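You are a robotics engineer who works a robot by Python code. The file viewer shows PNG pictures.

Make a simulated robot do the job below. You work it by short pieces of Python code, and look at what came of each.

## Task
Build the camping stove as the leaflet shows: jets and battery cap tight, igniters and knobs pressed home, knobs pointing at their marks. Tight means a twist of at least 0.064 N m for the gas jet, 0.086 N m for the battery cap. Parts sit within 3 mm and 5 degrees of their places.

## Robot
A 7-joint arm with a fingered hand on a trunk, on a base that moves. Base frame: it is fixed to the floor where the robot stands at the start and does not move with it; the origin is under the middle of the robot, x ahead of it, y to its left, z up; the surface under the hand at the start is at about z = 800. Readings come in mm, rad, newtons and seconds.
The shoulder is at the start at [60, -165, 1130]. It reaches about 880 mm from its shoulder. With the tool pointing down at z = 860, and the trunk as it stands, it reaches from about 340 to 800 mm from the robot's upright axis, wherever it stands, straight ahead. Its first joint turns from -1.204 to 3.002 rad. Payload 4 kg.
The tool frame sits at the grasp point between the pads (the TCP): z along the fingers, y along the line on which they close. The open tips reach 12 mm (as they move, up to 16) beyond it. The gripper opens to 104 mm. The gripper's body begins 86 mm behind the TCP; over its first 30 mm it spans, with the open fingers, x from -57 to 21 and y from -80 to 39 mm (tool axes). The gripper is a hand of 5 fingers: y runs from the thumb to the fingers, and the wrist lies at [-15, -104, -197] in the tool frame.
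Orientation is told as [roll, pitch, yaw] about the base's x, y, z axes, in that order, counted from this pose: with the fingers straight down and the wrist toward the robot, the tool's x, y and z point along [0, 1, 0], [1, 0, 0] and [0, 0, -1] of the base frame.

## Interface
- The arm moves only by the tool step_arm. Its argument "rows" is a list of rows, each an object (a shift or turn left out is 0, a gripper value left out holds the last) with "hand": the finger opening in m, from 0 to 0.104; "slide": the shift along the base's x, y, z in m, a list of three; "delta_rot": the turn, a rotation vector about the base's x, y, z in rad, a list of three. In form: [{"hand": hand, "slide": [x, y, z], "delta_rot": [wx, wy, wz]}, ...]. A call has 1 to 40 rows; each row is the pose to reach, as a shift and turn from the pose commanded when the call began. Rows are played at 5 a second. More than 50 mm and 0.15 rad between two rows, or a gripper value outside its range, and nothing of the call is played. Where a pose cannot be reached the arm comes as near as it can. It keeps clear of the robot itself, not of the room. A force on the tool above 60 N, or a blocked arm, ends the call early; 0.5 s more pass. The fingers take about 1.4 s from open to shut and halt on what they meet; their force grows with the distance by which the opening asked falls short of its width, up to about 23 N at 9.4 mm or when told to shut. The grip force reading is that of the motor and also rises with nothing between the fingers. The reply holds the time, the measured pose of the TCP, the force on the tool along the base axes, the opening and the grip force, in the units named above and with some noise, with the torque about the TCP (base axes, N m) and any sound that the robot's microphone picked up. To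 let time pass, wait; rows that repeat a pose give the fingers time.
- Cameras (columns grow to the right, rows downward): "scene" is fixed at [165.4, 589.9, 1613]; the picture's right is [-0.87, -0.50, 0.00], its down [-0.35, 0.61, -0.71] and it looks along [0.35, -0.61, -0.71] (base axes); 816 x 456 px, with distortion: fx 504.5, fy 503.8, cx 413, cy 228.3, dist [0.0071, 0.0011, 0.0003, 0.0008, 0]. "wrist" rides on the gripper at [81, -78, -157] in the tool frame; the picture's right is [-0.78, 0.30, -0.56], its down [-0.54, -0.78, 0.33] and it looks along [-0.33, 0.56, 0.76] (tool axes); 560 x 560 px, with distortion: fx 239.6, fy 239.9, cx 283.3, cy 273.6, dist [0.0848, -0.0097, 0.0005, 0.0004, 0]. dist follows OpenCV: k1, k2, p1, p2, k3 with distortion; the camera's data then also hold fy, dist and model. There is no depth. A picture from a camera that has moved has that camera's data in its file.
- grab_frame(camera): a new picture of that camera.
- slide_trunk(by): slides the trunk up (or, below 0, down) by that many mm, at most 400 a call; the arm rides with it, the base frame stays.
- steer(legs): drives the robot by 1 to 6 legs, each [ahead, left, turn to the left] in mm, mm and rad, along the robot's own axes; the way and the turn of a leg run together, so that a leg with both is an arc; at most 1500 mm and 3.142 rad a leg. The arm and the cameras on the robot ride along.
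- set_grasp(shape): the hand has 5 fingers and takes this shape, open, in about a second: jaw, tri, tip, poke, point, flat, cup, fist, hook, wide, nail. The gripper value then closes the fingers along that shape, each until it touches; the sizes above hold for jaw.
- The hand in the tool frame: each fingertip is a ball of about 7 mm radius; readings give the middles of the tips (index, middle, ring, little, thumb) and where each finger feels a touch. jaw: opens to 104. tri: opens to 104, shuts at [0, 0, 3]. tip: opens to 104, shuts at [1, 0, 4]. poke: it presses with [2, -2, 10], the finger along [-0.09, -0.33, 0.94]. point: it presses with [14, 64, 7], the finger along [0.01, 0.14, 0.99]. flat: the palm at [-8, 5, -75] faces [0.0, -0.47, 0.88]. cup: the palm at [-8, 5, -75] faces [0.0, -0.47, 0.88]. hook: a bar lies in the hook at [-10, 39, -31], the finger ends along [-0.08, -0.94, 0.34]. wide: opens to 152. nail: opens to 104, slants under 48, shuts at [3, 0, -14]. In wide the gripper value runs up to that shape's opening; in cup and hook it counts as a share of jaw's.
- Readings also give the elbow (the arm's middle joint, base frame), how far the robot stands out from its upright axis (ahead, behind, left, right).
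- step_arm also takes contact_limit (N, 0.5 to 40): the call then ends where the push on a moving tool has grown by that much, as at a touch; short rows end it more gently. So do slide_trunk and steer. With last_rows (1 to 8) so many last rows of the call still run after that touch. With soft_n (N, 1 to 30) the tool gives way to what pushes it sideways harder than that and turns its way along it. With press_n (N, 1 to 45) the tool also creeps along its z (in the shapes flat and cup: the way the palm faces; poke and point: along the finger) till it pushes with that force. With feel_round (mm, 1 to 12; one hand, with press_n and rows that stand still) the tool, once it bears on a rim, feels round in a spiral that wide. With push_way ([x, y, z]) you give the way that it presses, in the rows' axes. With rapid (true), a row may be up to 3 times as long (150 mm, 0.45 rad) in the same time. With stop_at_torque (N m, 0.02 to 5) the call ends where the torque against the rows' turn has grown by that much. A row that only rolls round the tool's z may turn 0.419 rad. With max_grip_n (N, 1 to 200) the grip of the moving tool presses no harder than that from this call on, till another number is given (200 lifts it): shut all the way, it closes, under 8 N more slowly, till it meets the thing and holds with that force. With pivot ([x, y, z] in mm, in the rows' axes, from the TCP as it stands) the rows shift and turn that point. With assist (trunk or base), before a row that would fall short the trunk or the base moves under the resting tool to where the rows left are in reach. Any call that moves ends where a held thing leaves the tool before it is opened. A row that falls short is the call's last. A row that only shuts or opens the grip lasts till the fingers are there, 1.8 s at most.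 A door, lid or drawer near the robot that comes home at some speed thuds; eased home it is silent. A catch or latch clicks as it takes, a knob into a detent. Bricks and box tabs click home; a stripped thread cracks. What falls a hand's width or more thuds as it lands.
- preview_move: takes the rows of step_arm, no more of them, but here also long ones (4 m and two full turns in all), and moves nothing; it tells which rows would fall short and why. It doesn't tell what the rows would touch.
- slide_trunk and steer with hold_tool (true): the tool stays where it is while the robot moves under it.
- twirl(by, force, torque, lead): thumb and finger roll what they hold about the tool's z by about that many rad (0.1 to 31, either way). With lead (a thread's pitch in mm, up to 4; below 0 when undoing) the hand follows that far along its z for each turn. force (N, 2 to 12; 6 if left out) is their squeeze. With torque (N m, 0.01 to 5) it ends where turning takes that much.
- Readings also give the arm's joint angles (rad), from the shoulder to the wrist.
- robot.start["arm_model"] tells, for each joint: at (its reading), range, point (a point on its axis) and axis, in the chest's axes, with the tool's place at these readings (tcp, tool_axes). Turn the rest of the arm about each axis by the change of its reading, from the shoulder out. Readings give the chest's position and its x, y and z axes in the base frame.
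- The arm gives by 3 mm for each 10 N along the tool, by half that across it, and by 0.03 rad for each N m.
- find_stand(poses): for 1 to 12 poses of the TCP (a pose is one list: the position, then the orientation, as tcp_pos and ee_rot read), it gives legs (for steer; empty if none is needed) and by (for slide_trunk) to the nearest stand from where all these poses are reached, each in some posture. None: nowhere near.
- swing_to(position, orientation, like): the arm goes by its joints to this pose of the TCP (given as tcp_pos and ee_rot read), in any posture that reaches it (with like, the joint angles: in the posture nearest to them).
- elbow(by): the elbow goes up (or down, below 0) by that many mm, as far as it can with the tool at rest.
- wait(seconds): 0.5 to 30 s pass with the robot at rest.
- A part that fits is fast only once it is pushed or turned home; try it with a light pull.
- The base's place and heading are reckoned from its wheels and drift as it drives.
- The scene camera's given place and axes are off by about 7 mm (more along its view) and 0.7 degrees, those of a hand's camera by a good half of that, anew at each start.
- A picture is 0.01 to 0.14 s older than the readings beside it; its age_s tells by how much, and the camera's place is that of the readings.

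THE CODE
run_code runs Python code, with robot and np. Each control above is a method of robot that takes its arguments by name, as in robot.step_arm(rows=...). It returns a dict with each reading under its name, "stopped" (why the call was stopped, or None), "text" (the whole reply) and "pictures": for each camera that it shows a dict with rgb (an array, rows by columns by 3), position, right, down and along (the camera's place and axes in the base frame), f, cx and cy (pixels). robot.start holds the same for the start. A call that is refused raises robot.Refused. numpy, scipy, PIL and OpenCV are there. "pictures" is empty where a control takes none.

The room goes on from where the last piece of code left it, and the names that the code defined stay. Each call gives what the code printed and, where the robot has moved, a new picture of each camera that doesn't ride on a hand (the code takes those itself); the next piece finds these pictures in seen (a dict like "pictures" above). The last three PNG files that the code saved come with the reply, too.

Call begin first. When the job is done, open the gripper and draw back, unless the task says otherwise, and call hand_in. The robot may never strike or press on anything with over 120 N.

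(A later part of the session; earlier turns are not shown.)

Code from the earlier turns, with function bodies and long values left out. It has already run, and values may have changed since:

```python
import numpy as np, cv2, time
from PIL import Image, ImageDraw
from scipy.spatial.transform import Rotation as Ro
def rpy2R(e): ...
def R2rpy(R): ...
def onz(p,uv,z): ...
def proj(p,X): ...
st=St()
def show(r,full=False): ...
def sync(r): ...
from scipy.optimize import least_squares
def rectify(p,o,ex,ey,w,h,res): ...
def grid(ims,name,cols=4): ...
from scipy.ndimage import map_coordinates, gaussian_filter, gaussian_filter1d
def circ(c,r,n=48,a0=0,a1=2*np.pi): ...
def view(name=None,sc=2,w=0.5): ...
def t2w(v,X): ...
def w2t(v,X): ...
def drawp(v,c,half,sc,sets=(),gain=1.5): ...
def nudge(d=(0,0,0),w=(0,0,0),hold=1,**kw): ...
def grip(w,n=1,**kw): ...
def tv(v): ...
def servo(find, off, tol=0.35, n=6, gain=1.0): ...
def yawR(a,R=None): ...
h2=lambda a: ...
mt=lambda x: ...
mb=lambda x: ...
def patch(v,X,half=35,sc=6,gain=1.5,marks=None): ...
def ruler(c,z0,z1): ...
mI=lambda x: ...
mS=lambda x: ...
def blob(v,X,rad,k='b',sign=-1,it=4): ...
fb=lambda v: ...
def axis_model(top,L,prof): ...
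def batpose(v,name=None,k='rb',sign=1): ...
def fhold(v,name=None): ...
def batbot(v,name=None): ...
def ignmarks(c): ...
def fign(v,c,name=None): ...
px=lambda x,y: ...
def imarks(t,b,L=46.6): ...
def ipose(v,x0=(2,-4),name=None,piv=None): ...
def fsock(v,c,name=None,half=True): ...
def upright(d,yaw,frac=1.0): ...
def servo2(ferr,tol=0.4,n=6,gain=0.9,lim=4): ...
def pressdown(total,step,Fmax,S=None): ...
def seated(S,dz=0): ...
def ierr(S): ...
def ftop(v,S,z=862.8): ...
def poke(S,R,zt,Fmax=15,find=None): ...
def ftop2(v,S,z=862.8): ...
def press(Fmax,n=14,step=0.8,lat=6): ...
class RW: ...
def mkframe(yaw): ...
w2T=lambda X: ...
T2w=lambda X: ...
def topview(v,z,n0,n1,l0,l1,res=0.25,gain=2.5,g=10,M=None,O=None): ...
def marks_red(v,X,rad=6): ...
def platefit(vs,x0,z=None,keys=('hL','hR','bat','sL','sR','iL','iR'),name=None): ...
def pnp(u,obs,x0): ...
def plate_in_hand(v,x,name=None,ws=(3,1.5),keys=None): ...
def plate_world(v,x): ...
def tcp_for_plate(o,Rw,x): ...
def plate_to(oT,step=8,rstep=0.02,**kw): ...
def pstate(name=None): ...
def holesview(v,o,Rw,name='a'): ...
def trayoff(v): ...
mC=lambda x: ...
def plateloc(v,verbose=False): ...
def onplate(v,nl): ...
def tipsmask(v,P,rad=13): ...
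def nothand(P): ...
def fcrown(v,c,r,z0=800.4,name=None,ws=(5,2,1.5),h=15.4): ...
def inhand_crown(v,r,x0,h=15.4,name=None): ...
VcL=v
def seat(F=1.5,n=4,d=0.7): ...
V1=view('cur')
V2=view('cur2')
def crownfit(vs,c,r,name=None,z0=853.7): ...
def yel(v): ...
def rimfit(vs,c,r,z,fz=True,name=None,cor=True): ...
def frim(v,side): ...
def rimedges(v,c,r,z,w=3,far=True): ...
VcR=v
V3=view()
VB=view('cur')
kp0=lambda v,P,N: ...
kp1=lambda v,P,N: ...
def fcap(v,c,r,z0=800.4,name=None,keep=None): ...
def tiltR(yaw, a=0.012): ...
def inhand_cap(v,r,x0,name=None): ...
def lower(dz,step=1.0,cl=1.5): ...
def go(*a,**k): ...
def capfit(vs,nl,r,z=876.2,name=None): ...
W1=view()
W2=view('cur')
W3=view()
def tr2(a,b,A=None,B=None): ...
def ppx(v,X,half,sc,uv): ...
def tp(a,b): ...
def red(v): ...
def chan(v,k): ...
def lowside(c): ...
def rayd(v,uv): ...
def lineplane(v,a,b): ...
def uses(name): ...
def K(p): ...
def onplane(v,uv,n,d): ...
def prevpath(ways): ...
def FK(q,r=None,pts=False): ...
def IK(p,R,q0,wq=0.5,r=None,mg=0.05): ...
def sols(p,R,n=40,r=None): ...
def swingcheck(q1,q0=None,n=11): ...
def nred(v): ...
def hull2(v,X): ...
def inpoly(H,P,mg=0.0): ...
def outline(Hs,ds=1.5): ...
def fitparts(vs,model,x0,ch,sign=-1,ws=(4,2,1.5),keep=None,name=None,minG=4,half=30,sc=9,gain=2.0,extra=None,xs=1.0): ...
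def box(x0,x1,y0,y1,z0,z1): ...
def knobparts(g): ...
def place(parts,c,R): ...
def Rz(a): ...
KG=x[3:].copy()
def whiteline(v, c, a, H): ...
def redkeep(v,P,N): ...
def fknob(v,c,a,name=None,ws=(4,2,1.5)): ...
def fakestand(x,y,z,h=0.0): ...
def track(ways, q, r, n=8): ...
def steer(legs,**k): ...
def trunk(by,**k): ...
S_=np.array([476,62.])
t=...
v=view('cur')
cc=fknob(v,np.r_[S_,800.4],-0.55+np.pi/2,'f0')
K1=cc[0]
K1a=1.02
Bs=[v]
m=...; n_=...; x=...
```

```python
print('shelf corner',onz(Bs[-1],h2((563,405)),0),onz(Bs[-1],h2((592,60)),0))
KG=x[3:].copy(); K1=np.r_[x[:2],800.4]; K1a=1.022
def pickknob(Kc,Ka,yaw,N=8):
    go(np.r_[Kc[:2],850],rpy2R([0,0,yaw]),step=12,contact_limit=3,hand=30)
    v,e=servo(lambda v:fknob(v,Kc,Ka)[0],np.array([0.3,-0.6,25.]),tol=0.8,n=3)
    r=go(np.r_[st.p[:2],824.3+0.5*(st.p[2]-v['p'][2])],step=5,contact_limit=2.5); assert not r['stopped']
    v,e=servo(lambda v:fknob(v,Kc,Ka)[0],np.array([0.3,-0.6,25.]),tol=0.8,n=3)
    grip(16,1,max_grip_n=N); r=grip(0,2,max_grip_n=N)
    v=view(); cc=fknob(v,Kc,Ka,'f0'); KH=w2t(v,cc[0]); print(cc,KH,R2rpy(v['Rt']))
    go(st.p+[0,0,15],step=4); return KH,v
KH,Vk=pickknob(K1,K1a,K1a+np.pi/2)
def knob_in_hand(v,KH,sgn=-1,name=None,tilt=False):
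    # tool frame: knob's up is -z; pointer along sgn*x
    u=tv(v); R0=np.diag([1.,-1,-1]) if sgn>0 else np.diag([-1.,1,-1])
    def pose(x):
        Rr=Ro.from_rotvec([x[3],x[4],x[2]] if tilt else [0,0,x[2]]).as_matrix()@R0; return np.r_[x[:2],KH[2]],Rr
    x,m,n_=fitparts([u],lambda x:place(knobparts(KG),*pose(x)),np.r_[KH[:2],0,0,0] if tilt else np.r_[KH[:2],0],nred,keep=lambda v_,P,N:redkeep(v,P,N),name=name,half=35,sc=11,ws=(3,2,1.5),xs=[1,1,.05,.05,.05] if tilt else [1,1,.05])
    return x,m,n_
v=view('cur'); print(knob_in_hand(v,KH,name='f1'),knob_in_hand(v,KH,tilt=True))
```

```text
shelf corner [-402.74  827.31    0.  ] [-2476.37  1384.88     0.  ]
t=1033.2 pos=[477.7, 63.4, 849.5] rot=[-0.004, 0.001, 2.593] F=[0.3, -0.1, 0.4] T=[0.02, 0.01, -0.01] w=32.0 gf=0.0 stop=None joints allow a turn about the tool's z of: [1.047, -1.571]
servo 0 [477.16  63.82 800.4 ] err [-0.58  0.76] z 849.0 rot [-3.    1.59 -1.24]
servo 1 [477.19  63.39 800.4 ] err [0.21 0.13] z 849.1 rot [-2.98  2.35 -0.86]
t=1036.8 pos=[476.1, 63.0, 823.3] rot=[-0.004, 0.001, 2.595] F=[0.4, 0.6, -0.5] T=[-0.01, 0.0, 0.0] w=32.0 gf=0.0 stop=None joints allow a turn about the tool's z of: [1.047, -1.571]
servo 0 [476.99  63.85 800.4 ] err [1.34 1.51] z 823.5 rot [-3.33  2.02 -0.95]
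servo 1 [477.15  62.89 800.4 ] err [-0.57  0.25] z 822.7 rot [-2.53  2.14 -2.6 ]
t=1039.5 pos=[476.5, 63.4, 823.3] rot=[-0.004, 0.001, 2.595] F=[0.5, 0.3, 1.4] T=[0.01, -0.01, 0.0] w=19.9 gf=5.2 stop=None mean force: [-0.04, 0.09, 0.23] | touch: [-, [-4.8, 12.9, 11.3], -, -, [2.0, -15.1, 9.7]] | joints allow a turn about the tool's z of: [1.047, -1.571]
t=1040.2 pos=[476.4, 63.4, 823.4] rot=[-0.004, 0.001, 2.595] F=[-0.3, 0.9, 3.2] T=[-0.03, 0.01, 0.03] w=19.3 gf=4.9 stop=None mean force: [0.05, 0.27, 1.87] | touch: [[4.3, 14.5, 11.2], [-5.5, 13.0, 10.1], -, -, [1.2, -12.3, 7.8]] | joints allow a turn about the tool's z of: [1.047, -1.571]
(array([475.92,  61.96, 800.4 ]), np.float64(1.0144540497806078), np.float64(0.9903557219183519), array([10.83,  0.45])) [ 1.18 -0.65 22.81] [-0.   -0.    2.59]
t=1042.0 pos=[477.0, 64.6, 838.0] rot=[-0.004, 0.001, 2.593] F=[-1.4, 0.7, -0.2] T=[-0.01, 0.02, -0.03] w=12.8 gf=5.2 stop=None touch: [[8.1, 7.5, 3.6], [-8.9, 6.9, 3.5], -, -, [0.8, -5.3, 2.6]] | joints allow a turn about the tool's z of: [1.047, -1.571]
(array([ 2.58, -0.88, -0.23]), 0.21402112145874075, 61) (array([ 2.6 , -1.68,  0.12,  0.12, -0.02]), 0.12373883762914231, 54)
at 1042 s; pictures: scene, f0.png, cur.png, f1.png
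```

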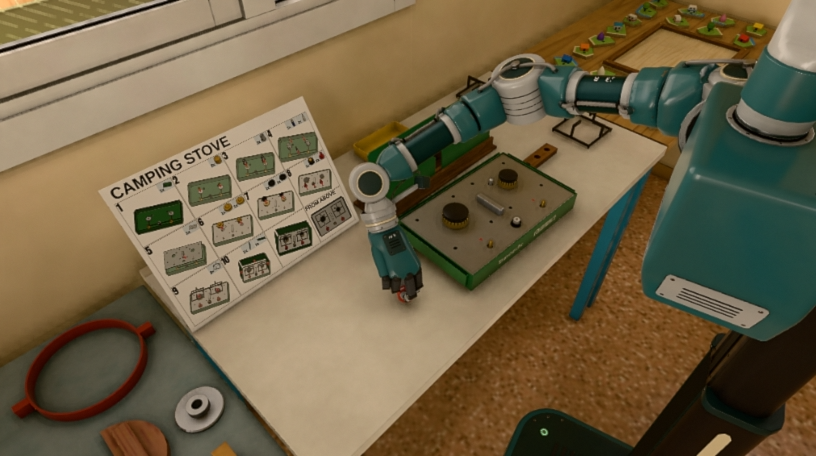

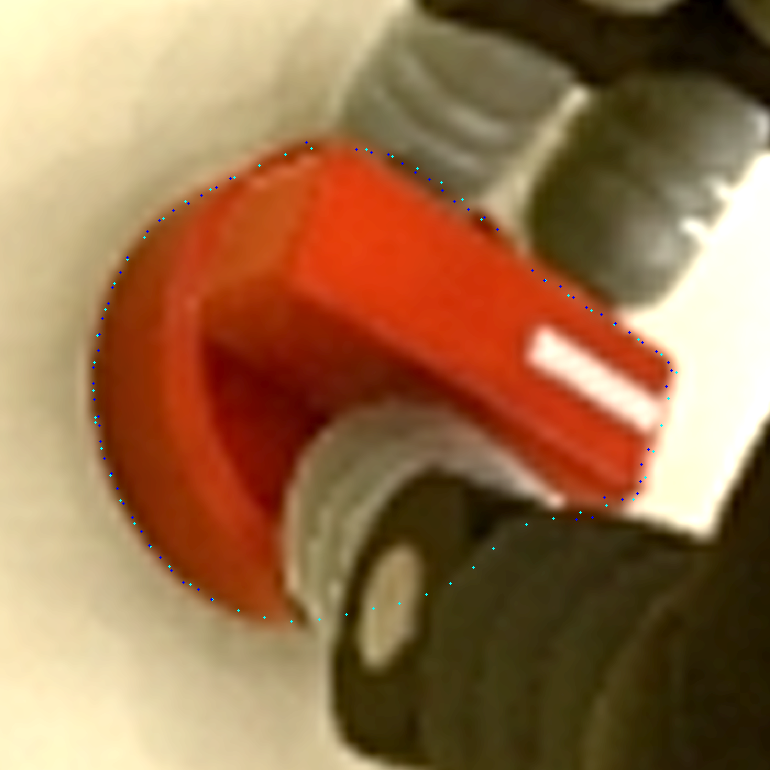

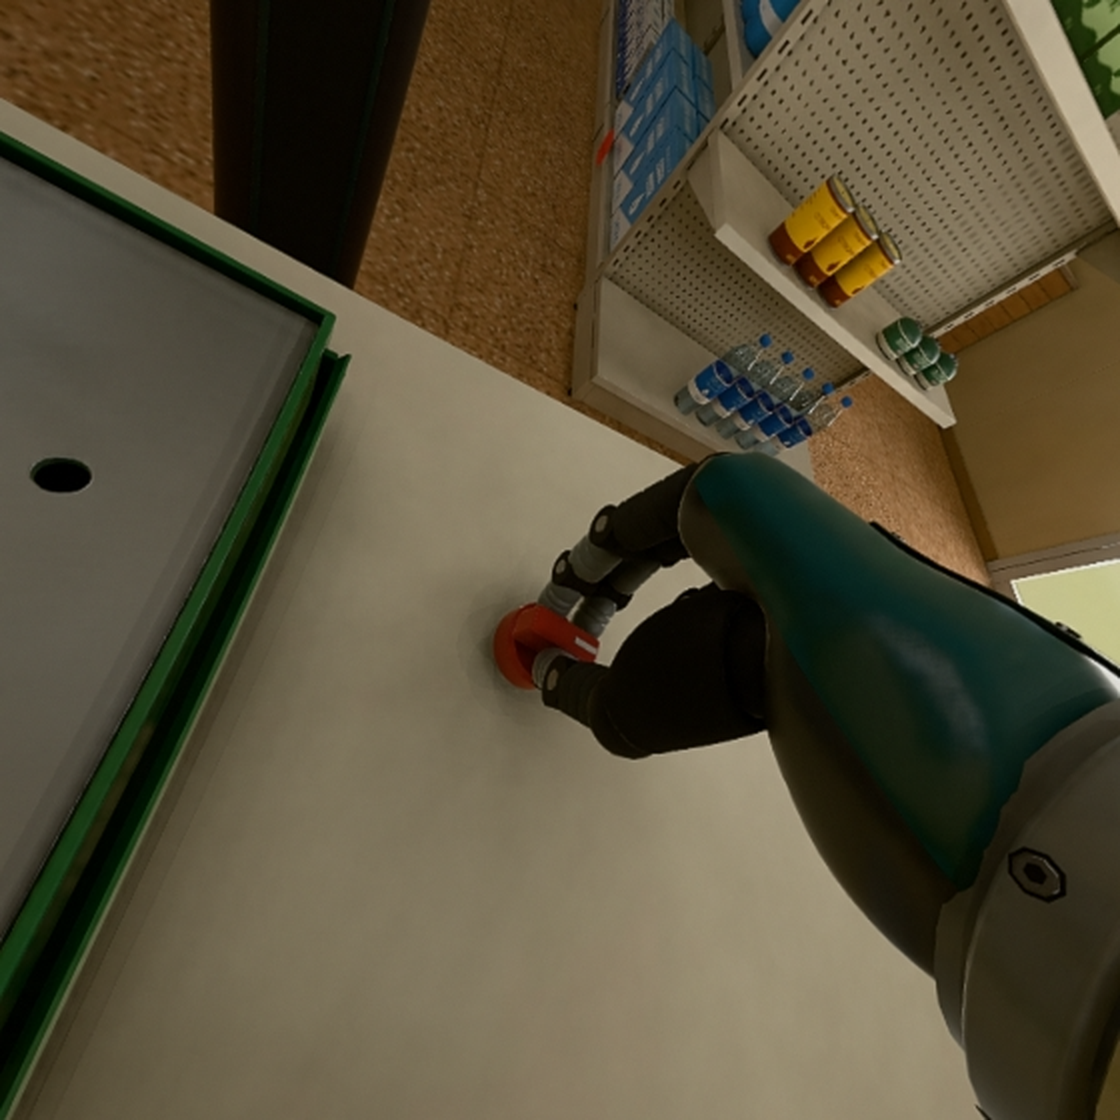

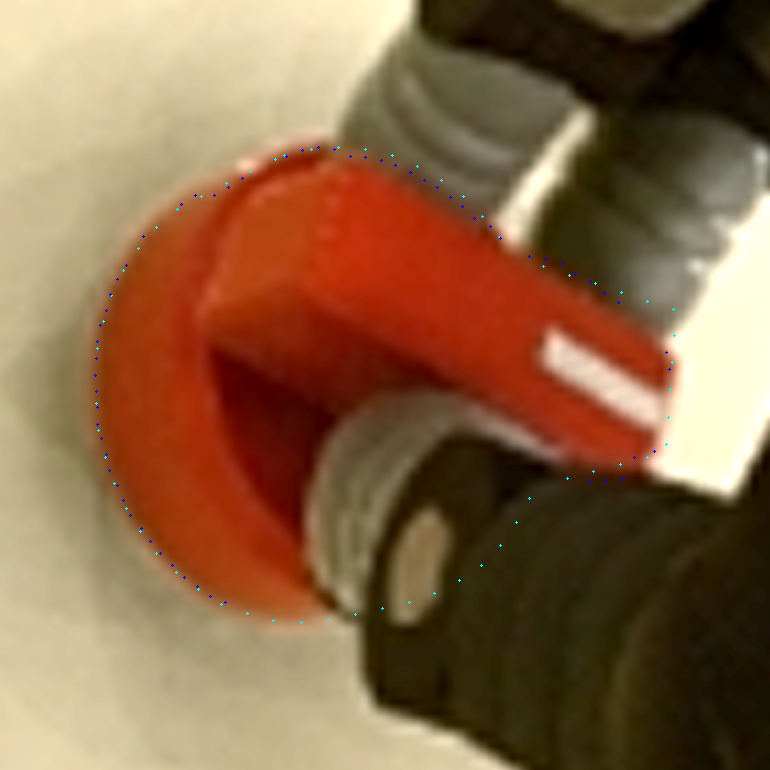

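```python
r=lower(18,1.5,1.8)
grip(30,1); sync(st.last)
go(np.r_[st.p[:2],850],step=8)
v=view(); cc=fknob(v,K1,K1a); print(cc); K1=cc[0]; K1a=(cc[1]+cc[2])/2
def pickknob(Kc,Ka,yaw,N=8,z=825.6):
    go(np.r_[Kc[:2],850],rpy2R([0,0,yaw]),step=12,contact_limit=3,hand=30)
    v,e=servo(lambda v:fknob(v,Kc,Ka)[0],np.array([0.3,-0.6,25.]),tol=0.8,n=3)
    r=go(np.r_[st.p[:2],z+0.5*(st.p[2]-v['p'][2])],step=5,contact_limit=2.5); assert not r['stopped']
    for i in range(4):
        v=view(); c=fknob(v,Kc,Ka)[0]; e=np.r_[c[:2]-t2w(v,[0.3,-0.6,25.])[0][:2],z-v['p'][2]]; print(e)
        if np.linalg.norm(e[:2])<0.9 and -0.9<e[2]<0.6: break
        nudge(e*0.9)
    grip(16,1,max_grip_n=N); r=grip(0,2,max_grip_n=N)
    v=view(); cc=fknob(v,Kc,Ka,'f0'); KH=w2t(v,cc[0]); print(cc,KH,R2rpy(v['Rt'])); sync(st.last); st.R=rpy2R([0,0,yaw])
    go(st.p+[0,0,15],step=4); return KH,v
KH,Vk=pickknob(K1,K1a,K1a+np.pi/2)
v=view(); print(knob_in_hand(v,KH,name='f1'),knob_in_hand(v,KH,tilt=True))
```

```text
t=1045.1 pos=[477.9, 64.4, 824.0] rot=[-0.004, -0.001, 2.595] F=[0.1, 0.5, 1.5] T=[0.05, 0.01, 0.02] w=11.8 gf=5.7 stop=stopped in row 11: the force on the tool changed by as much as was asked; the commanded pose now lies on the row's line, as far along as the tool got touch: [[7.9, 6.6, 4.6], [-9.4, 5.8, 3.4], -, -, [0.4, -6.1, 1.8]] | joints allow a turn about the tool's z of: [1.047, -1.571] | stopped in row 11: the force on the tool changed by as much as was asked; the commanded pose now lies on the row's line, as far along as the tool got
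[477.9, 64.4, 824.0] [0.1, 0.5, 1.5] stopped in row 11: the force on the tool changed by as much as was asked; the commanded pose now lies on the row's line, as far along as the tool got
t=1046.6 pos=[477.8, 64.3, 823.6] rot=[-0.004, 0.001, 2.595] F=[-0.6, 0.2, -0.6] T=[0.02, -0.03, 0.02] w=31.9 gf=0.0 stop=None mean force: [-0.14, 0.02, 0.45] | joints allow a turn about the tool's z of: [1.047, -1.571]
t=1047.8 pos=[479.0, 66.3, 853.2] rot=[-0.004, 0.001, 2.595] F=[0.7, 0.2, 0.4] T=[0.0, -0.03, -0.02] w=31.9 gf=0.0 stop=None joints allow a turn about the tool's z of: [1.047, -1.571]
(array([477.42,  64.38, 800.4 ]), np.float64(1.0496732313114956), np.float64(1.0239433466451404), array([10.15,  0.19]))
t=1049.0 pos=[477.3, 66.0, 850.8] rot=[0.001, -0.007, 2.608] F=[-0.4, -0.1, -0.8] T=[-0.04, 0.02, -0.01] w=31.9 gf=0.0 stop=None joints allow a turn about the tool's z of: [1.047, -1.571]
servo 0 [477.46  63.05 800.4 ] err [ 0.74 -1.82] z 850.7 rot [-1.77 -7.22  0.53]
servo 1 [477.14  63.61 800.4 ] err [-0.21 -0.55] z 851.9 rot [-1.25 -7.13  0.11]
t=1052.7 pos=[477.3, 63.4, 825.8] rot=[0.001, -0.007, 2.608] F=[-0.9, 0.3, 0.1] T=[-0.02, 0.0, 0.01] w=31.9 gf=0.2 stop=None joints allow a turn about the tool's z of: [1.047, -1.571]
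[-0.39  0.08 -0.01]
t=1055.1 pos=[477.4, 63.4, 826.0] rot=[0.001, -0.007, 2.608] F=[1.1, 0.7, 0.0] T=[0.0, 0.01, 0.01] w=18.3 gf=0.0 stop=None mean force: [-0.01, -0.12, -0.09] | joints allow a turn about the tool's z of: [1.047, -1.571]
t=1056.2 pos=[478.9, 63.8, 825.2] rot=[0.001, -0.007, 2.608] F=[-0.9, 0.2, 0.2] T=[0.01, 0.01, 0.02] w=11.8 gf=8.0 stop=None mean force: [0.01, 0.18, 0.18] | touch: [[9.2, 7.2, 3.0], [-8.1, 6.2, 2.4], -, -, [0.2, -5.8, 2.6]] | joints allow a turn about the tool's z of: [1.047, -1.571]
(array([478.09,  63.57, 800.4 ]), np.float64(1.0817428086352237), np.float64(1.0824570257062678), array([10.9 ,  0.45])) [ 0.24 -0.84 24.96] [ 0.   -0.01  2.61]
t=1057.8 pos=[478.0, 62.7, 841.0] rot=[0.004, -0.004, 2.608] F=[0.5, -0.6, -0.4] T=[0.02, -0.03, -0.05] w=9.4 gf=8.1 stop=None touch: [[8.4, 5.7, 4.2], [-7.7, 6.2, 3.1], -, -, [-0.6, -6.0, 3.0]] | joints allow a turn about the tool's z of: [1.047, -1.571]
(array([ 0.24, -0.94, -0.06]), 0.147420614665003, 52) (array([-0.25, -1.57,  0.01,  0.1 , -0.07]), 0.14625286395614356, 48)
at 1058 s; pictures: scene, f0.png, f1.png
```

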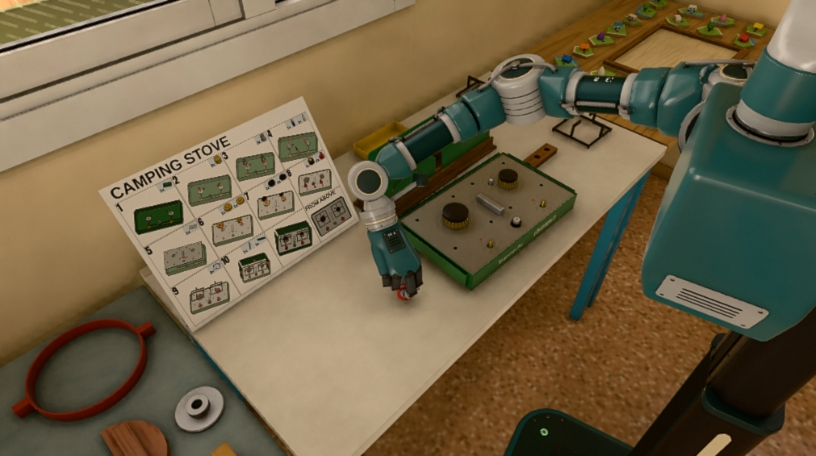

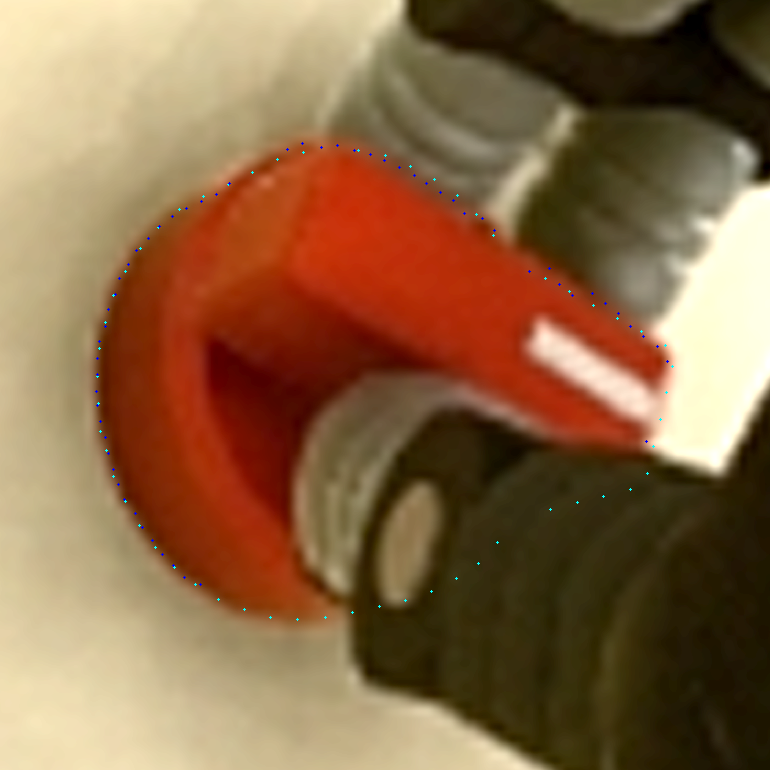

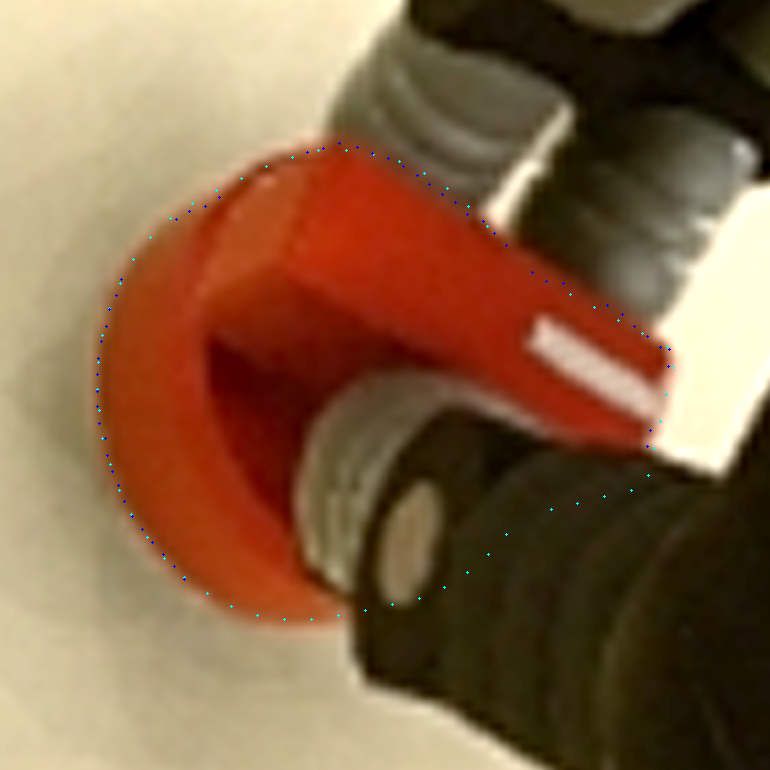

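```python
def finhead(v,c,a,H=28.0,side=None,name=None):
    # heading from the fin's top edge on the side away from the camera, and from the white line
    u=np.array([np.cos(a),np.sin(a),0]); w=np.array([-u[1],u[0],0]); o=np.r_[c[:2],c[2]+H]
    sd=-np.sign((v['position']-o)@w)
    S=np.arange(-12,12.1,1.0); T=np.arange(2,8.5,0.1); ch=nred(v); pts=[]
    for s in S:
        g=map_coordinates(ch,proj(v,o+s*u+sd*T[:,None]*w)[:,::-1].T,order=3); d=-np.gradient(gaussian_filter1d(g,3)); k=d.argmax()
        if 2<k<len(T)-3 and g[-3]<70: pts.append((s,sd*T[k]))
    pts=np.array(pts); e=np.nan
    if len(pts)>6:
        f=least_squares(lambda y:y[0]+y[1]*pts[:,0]-pts[:,1],[sd*5,0],loss='cauchy',f_scale=0.15); e=a+f.x[1]
    wl=whiteline(v,c,a,H)
    if name:
        im=rectify(v,o-22*u+14*w,u,-w,44,28,0.05); Image.fromarray(np.clip(im*1.8,0,255).astype(np.uint8)).save(name+'.png')
    return e,wl[1],len(pts),(wl[0]-o)[:2]@Rz(a)[:2,:2]
for b_ in Bs: print(finhead(b_,np.array([477.81,62.84,800.4]),1.022))
go(np.r_[st.p[:2],925],step=20)
go(T2w([-102,130,925]),rpy2R([0,0,1.9]),step=20,rstep=0.08)
go(T2w([-102,90,912]),rpy2R([0,0,1.27]),step=15,rstep=0.08)
v=view('cur'); print(v['r']['joint angles'])
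c=t2w(v,KH)[0]; yw=R2rpy(v['Rt'])[2]; print(finhead(v,c,yw-np.pi/2,name='f1'),yw-np.pi/2, knob_in_hand(v,KH))
s_,off=plateloc(v); print(s_,off)
t=onplate(v,[-102.1,90.3]); Image.fromarray(patch(v,np.r_[t,855],half=40,sc=10,gain=2.0,marks=np.vstack([circ(np.r_[t,864.3],4,16),circ(np.r_[t,848.4],6,16)]))).save('p.png')
```

```text
(np.float64(0.964950606643689), np.float64(1.0118887426050478), 12, array([ 8.11, -0.11]))
(np.float64(1.0991913970828935), np.float64(0.9984270377630314), 25, array([ 9.11, -0.14]))
(np.float64(1.0580056995662148), np.float64(1.0168537392645263), 10, array([9.59, 0.39]))
(np.float64(0.9843379903629144), np.float64(1.0455585537778296), 15, array([9.67, 0.05]))
t=1059.8 pos=[479.7, 61.8, 927.1] rot=[0.003, -0.005, 2.607] F=[0.5, -0.1, -0.3] T=[0.03, -0.01, 0.01] w=9.4 gf=7.8 stop=None touch: [[7.9, 6.3, 4.3], [-7.7, 5.4, 2.9], -, -, [0.3, -5.9, 2.9]] | joints allow a turn about the tool's z of: [1.222, -1.571]
t=1062.1 pos=[385.1, -73.1, 926.2] rot=[0.003, -0.002, 1.902] F=[0.1, 0.1, 0.1] T=[0.01, 0.01, -0.01] w=9.4 gf=8.1 stop=None touch: [[7.8, 5.8, 3.3], [-7.6, 6.5, 3.4], -, -, [0.0, -5.6, 3.1]] | joints allow a turn about the tool's z of: [3.142, -2.793]
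t=1064.0 pos=[374.5, -113.8, 913.7] rot=[0.002, 0.0, 1.27] F=[0.4, 0.1, -0.8] T=[-0.01, -0.02, 0.02] w=9.4 gf=7.9 stop=None touch: [[7.6, 5.9, 3.9], [-7.3, 6.8, 3.0], -, -, [-0.2, -6.5, 3.4]] | joints allow a turn about the tool's z of: [2.618, -3.491]
[1.417, 1.241, -1.923, 2.231, 1.435, -0.595, -0.358]
(np.float64(-0.2713547018930974), np.float64(-0.27571107767214953), 25, array([13.84,  1.06])) -0.298549036470932 (array([ 0.06, -1.13, -0.04]), 0.20425330593751834, 50)
[[-57.  -33.1]
 [-57.   33.1]
 [ 57.3  33.1]] [[1.6  0.71]
 [1.64 0.67]
 [1.47 0.62]]
at 1065 s; pictures: scene, cur.png, f1.png, p.png
```

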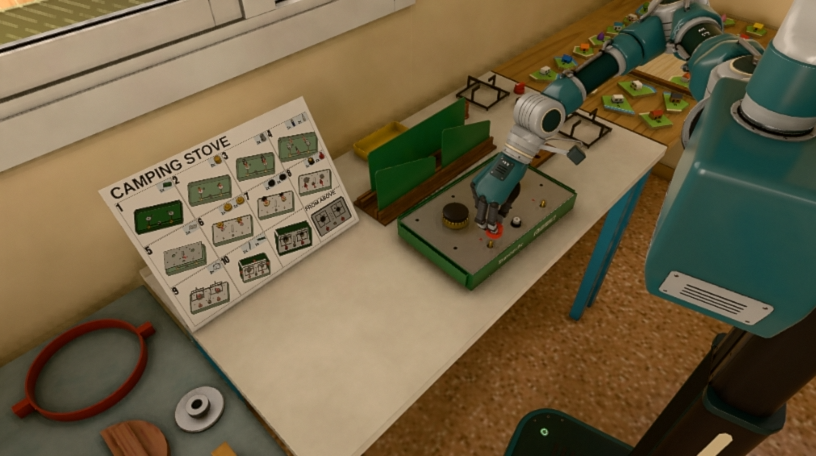

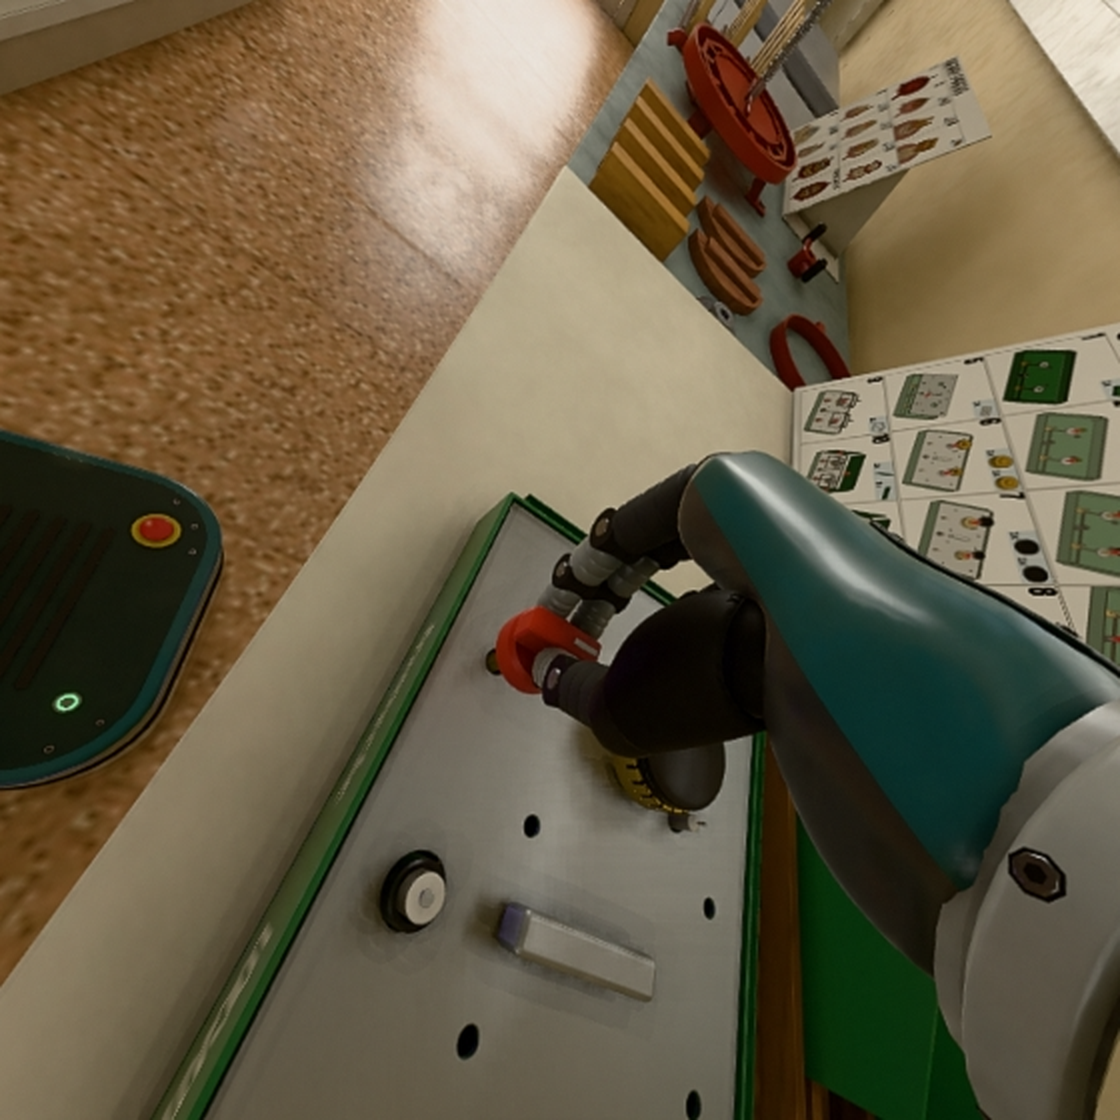

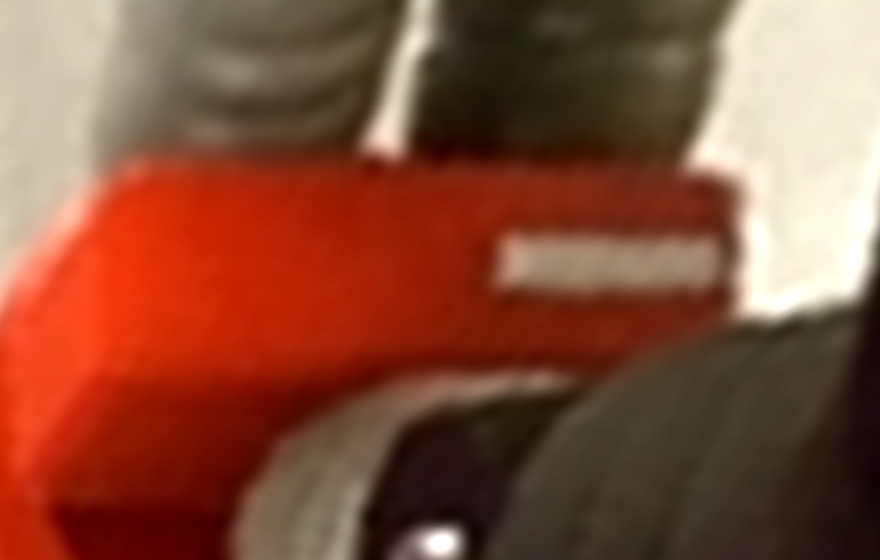

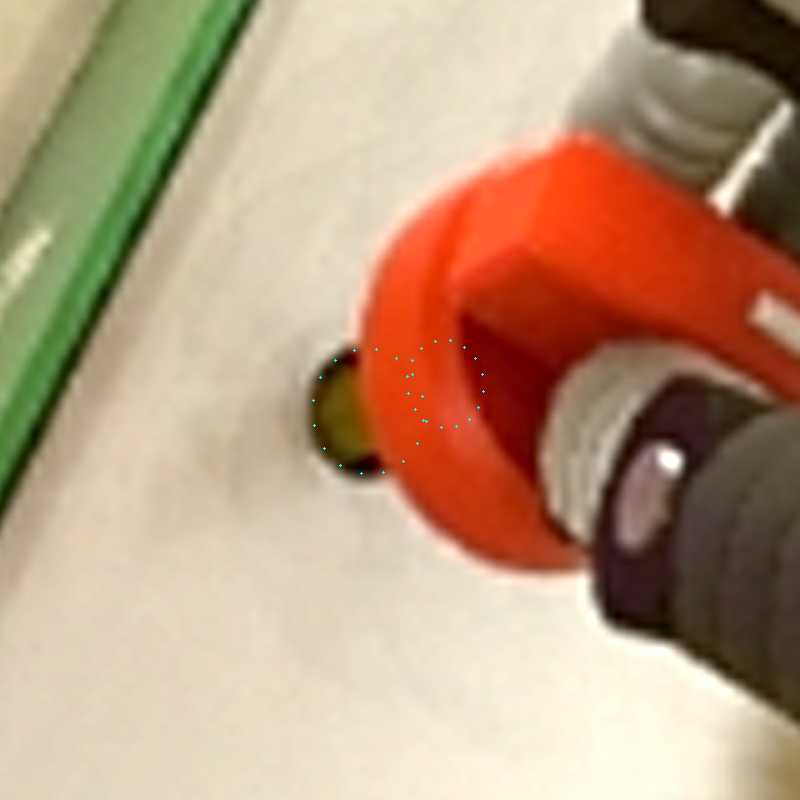

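```python
def ysat(v):
    a=v['rgb'].astype(float); return 200*((a[...,0]+a[...,1])/2-a[...,2])/(a.sum(2)/3+25)
def stemparts(c): return [np.vstack([circ([c[0],c[1],852],3.9,16),circ([c[0],c[1],860.5],3.9,16),circ([c[0],c[1],863],2.9,16),circ([c[0],c[1],864.3],1.5,16)])]
ims=[]
STEM={}
for side,l,vs_ in (('L',90.3,[V2,VcL,VB]),('R',-90.3,[W2,VcR,V1,W1,W3,V3])):
    out=[]
    for v_ in vs_:
        c=T2w([-102.1,l,858]); u=proj(v_,c)[0]
        if not(20<u[0]<540 and 20<u[1]<540) or (c-v_['position'])@v_['along']<0: continue
        try: o=onplate(v_,[-102.1,l])-c[:2]
        except Exception: continue
        x,m,n_=fitparts([v_],lambda x:stemparts(x),c[:2]+o,ysat,ws=(3,2,1.5),minG=5)
        nl=w2T(np.r_[x-o,0])[:2]; print(side,nl,round(m,2),n_,w2T(np.r_[x,0])[:2]); out.append(nl)
        P,N,I=outline([hull2(v_,X) for X in stemparts(x)],2)
        ims.append(drawp(v_,u,20,8,[(P,(0,255,255))],2.5))
    STEM[side]=np.median(out,0)
grid(ims,'p',4); print(STEM)
```

```text
L [-103.29   89.89] 0.45 29 [-101.69   89.44]
L [-103.28   90.3 ] 0.26 31 [-102.74   90.22]
R [-103.17  -90.87] 0.25 33 [-101.85  -90.72]
R [-102.2   -89.69] 0.51 34 [-102.13  -91.03]
R [-103.29  -91.01] 0.37 36 [-102.21  -90.36]
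R [-102.08  -89.75] 0.48 34 [-101.98  -90.62]
R [-102.5  -89.7] 0.26 28 [-101.51  -88.53]
R [-102.22  -90.34] 0.23 29 [-100.91  -90.02]
{'L': array([-103.28,   90.1 ]), 'R': array([-102.36,  -90.04])}
at 1065 s; pictures: p.png
```

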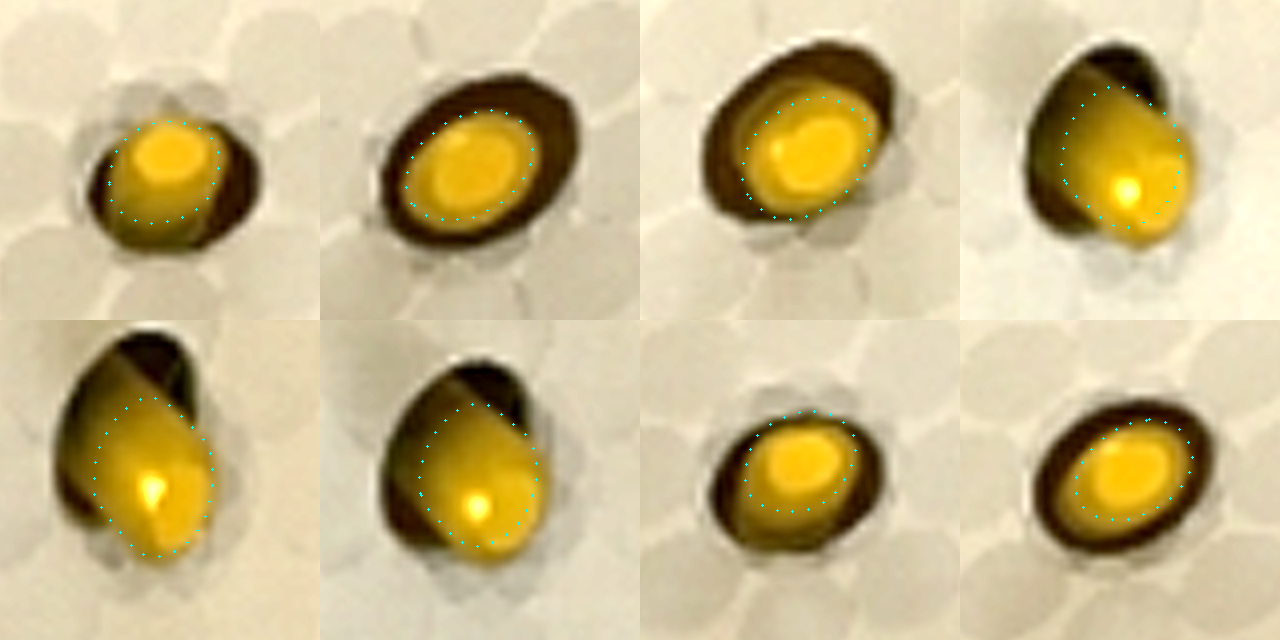

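```python
STEM={'L':np.array([-103.1,90.1]),'R':np.array([-102.6,-90.2])}
KH=np.array([0.15,-1.0,25.0])
YK=-0.300+np.pi/2
go(np.r_[st.p[:2]+[0,1],892.5],rpy2R([0,0,YK]),step=6,contact_limit=2.5)
v,e=servo(lambda v:onplate(v,STEM['L']),KH,tol=0.45,n=6)
print(knob_in_hand(v,KH))
r=lower(22,1.0,2.0)
v=view('cur'); show(v['r']); print('bottom',t2w(v,KH)[0], onplate(v,STEM['L']))
c=t2w(v,KH)[0]; yw=R2rpy(v['Rt'])[2]; print(finhead(v,c,yw-np.pi/2,name='f1'),yw-np.pi/2, knob_in_hand(v,KH))
```

```text
t=1065.7 pos=[374.2, -112.2, 892.6] rot=[0.002, -0.001, 1.272] F=[0.7, -0.4, -0.5] T=[0.03, 0.04, -0.01] w=9.4 gf=8.0 stop=None touch: [[7.8, 6.0, 4.2], [-7.4, 5.9, 3.0], -, -, [-0.5, -5.6, 3.1]] | joints allow a turn about the tool's z of: [2.618, -3.491]
servo 0 [ 375.2  -111.15] err [2.56 1.01] z 893.5 rot [-1.57 -0.45 -1.58]
servo 1 [ 375.46 -110.01] err [0.2  0.43] z 893.3 rot [-2.   -1.78 -1.31]
servo 2 [ 375.43 -109.94] err [ 0.12 -0.07] z 893.9 rot [-1.46  0.48 -0.67]
(array([ 0.92, -1.16,  0.12]), 0.2081970236128372, 50)
t=1073.1 pos=[376.3, -110.7, 877.6] rot=[0.002, 0.001, 1.273] F=[-0.9, -1.1, 1.5] T=[-0.01, 0.03, -0.01] w=7.3 gf=7.6 stop=stopped in row 19: the force on the tool changed by as much as was asked; the commanded pose now lies on the row's line, as far along as the tool got touch: [[8.5, 6.6, 3.7], [-9.2, 5.1, 4.5], -, -, [0.9, -6.6, 3.0]] | joints allow a turn about the tool's z of: [0.0, -3.665] | stopped in row 19: the force on the tool changed by as much as was asked; the commanded pose now lies on the row's line, as far along as the tool got
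[376.3, -110.7, 877.6] [-0.9, -1.1, 1.5] stopped in row 19: the force on the tool changed by as much as was asked; the commanded pose now lies on the row's line, as far along as the tool got
t=1073.6 pos=[376.5, -110.9, 877.6] rot=[0.002, 0.001, 1.273] F=[-1.4, -0.4, 0.9] T=[-0.03, 0.01, 0.03] w=7.3 gf=7.6 stop=None mean force: [-0.51, -1.06, 1.3] | touch: [[8.8, 6.7, 3.7], [-9.3, 6.3, 4.8], -, -, [1.1, -5.5, 2.9]]
bottom [ 375.95 -111.34  852.14] [ 375.04 -110.9 ]
(np.float64(-0.29836248359648554), np.float64(-0.12052621080576938), 25, array([14.5 ,  1.35])) -0.2981007530418749 (array([ 1.35, -1.51, -0.48]), 0.20934714845094637, 53)
at 1074 s; pictures: scene, cur.png, f1.png
```

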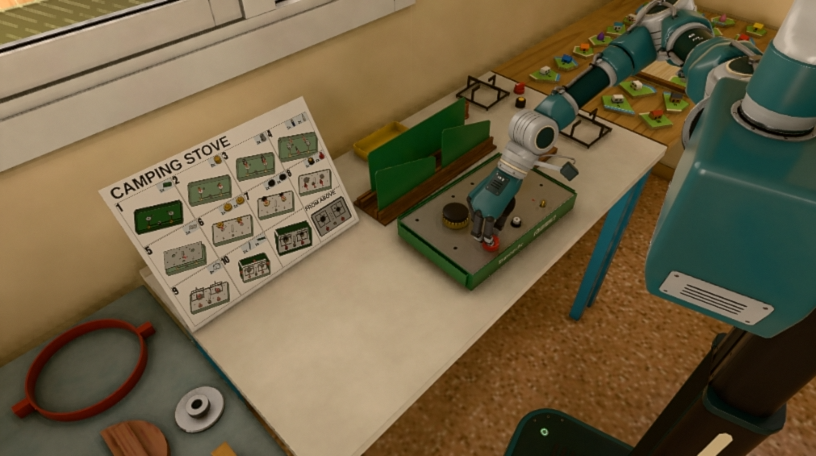

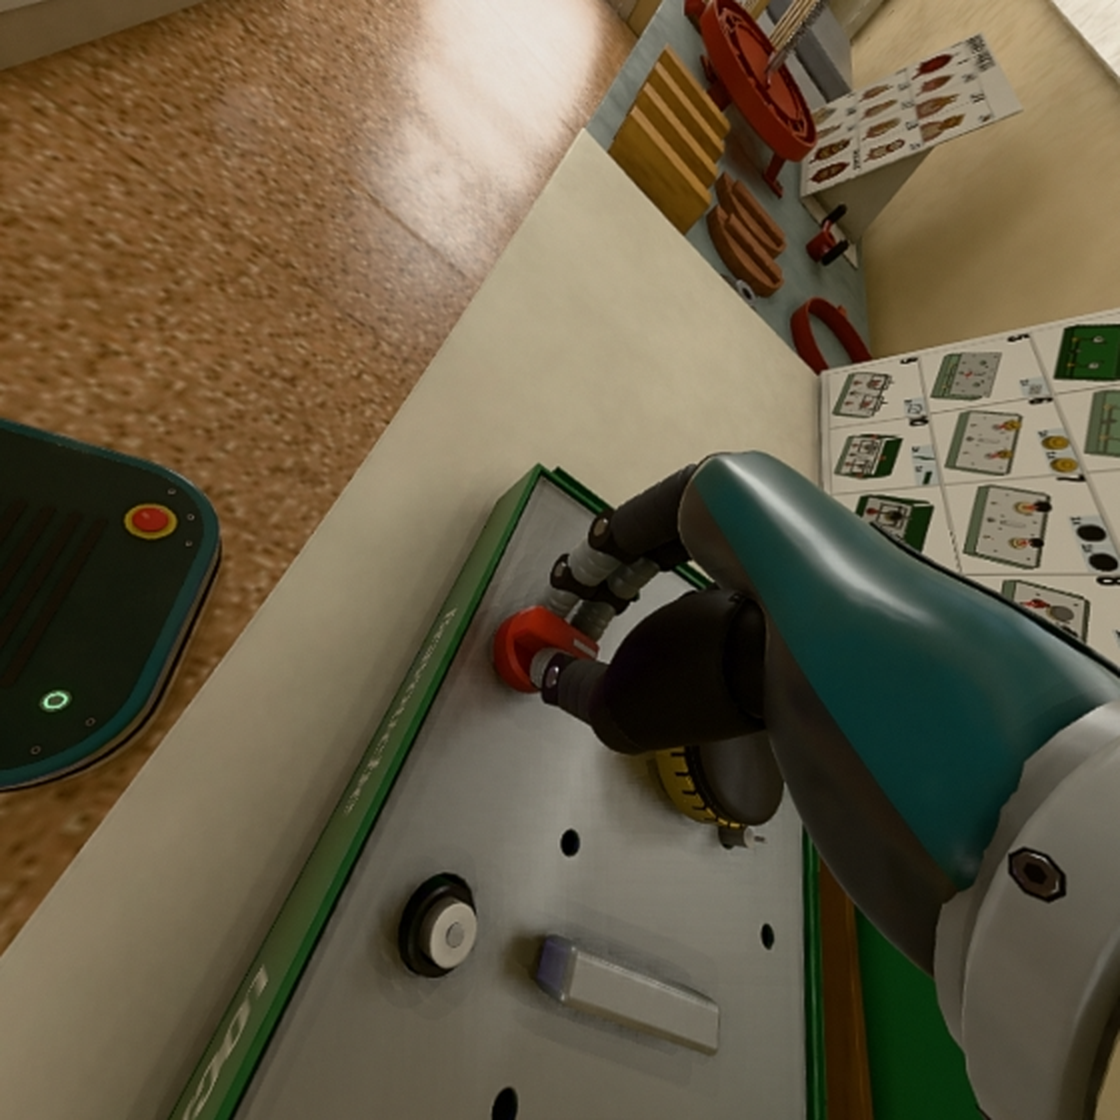

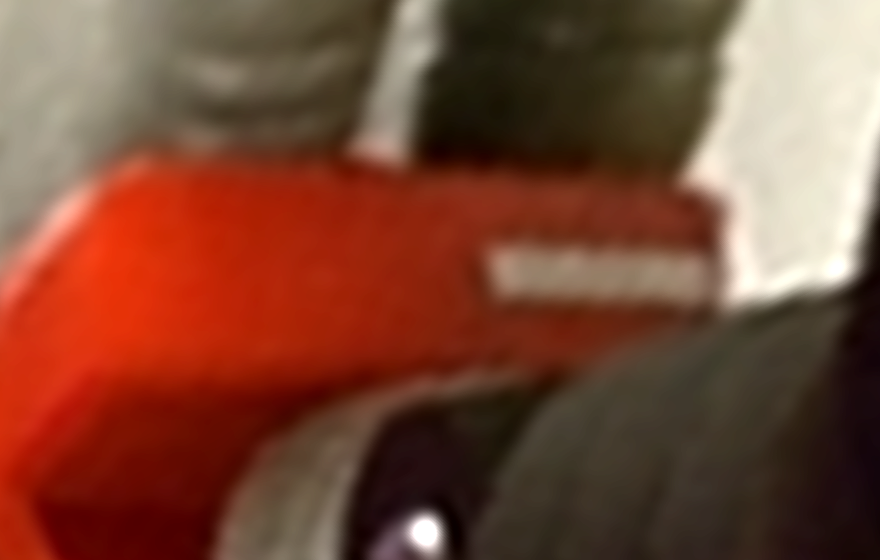

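```python
go(st.p+[-0.6,0,0],yawR(0.015) if False else rpy2R([0,0,YK+0.015]),q=True)
def press2(Fmax,n=12,step=0.8,lat=6):
    for i in range(n):
        r=nudge([0,0,-step],hold=2); st.p[2]-=step; F=r.get('mean force',r['ft_force'])
        hd=[l for l in r['text'].split('\n') if l.startswith(('heard','sound'))]
        print(r['tcp_pos'],r['ee_rot'][2],F,r['width'],hd)
        if hd or F[2]>Fmax or np.hypot(*F[:2])>lat or r['stopped']: break
    return r
r=press2(9)
v=view('cur'); show(v['r']); print('bottom',t2w(v,KH)[0], onplate(v,STEM['L']))
c=t2w(v,KH)[0]; yw=R2rpy(v['Rt'])[2]; print(finhead(v,c,yw-np.pi/2,name='f1'),yw-np.pi/2)
```

```text
[376.0, -111.5, 876.7] 1.28 [-1.12, -1.37, 4.47] 7.2 ['heard: snap']
t=1075.2 pos=[376.0, -111.5, 876.7] rot=[0.003, -0.002, 1.279] F=[-1.4, -2.1, 5.3] T=[0.0, 0.07, -0.01] w=7.2 gf=8.3 stop=None mean force: [-1.57, -2.03, 4.35] | touch: [[9.1, 5.8, 4.8], [-9.2, 5.2, 4.3], -, -, [0.4, -7.6, 4.3]]
bottom [ 375.12 -111.9   852.29] [ 375.09 -111.52]
(np.float64(-0.2814742630644572), np.float64(-0.10715795451215568), 25, array([14.42,  1.14])) -0.2914921413551155
at 1075 s; pictures: scene, cur.png, f1.png
```

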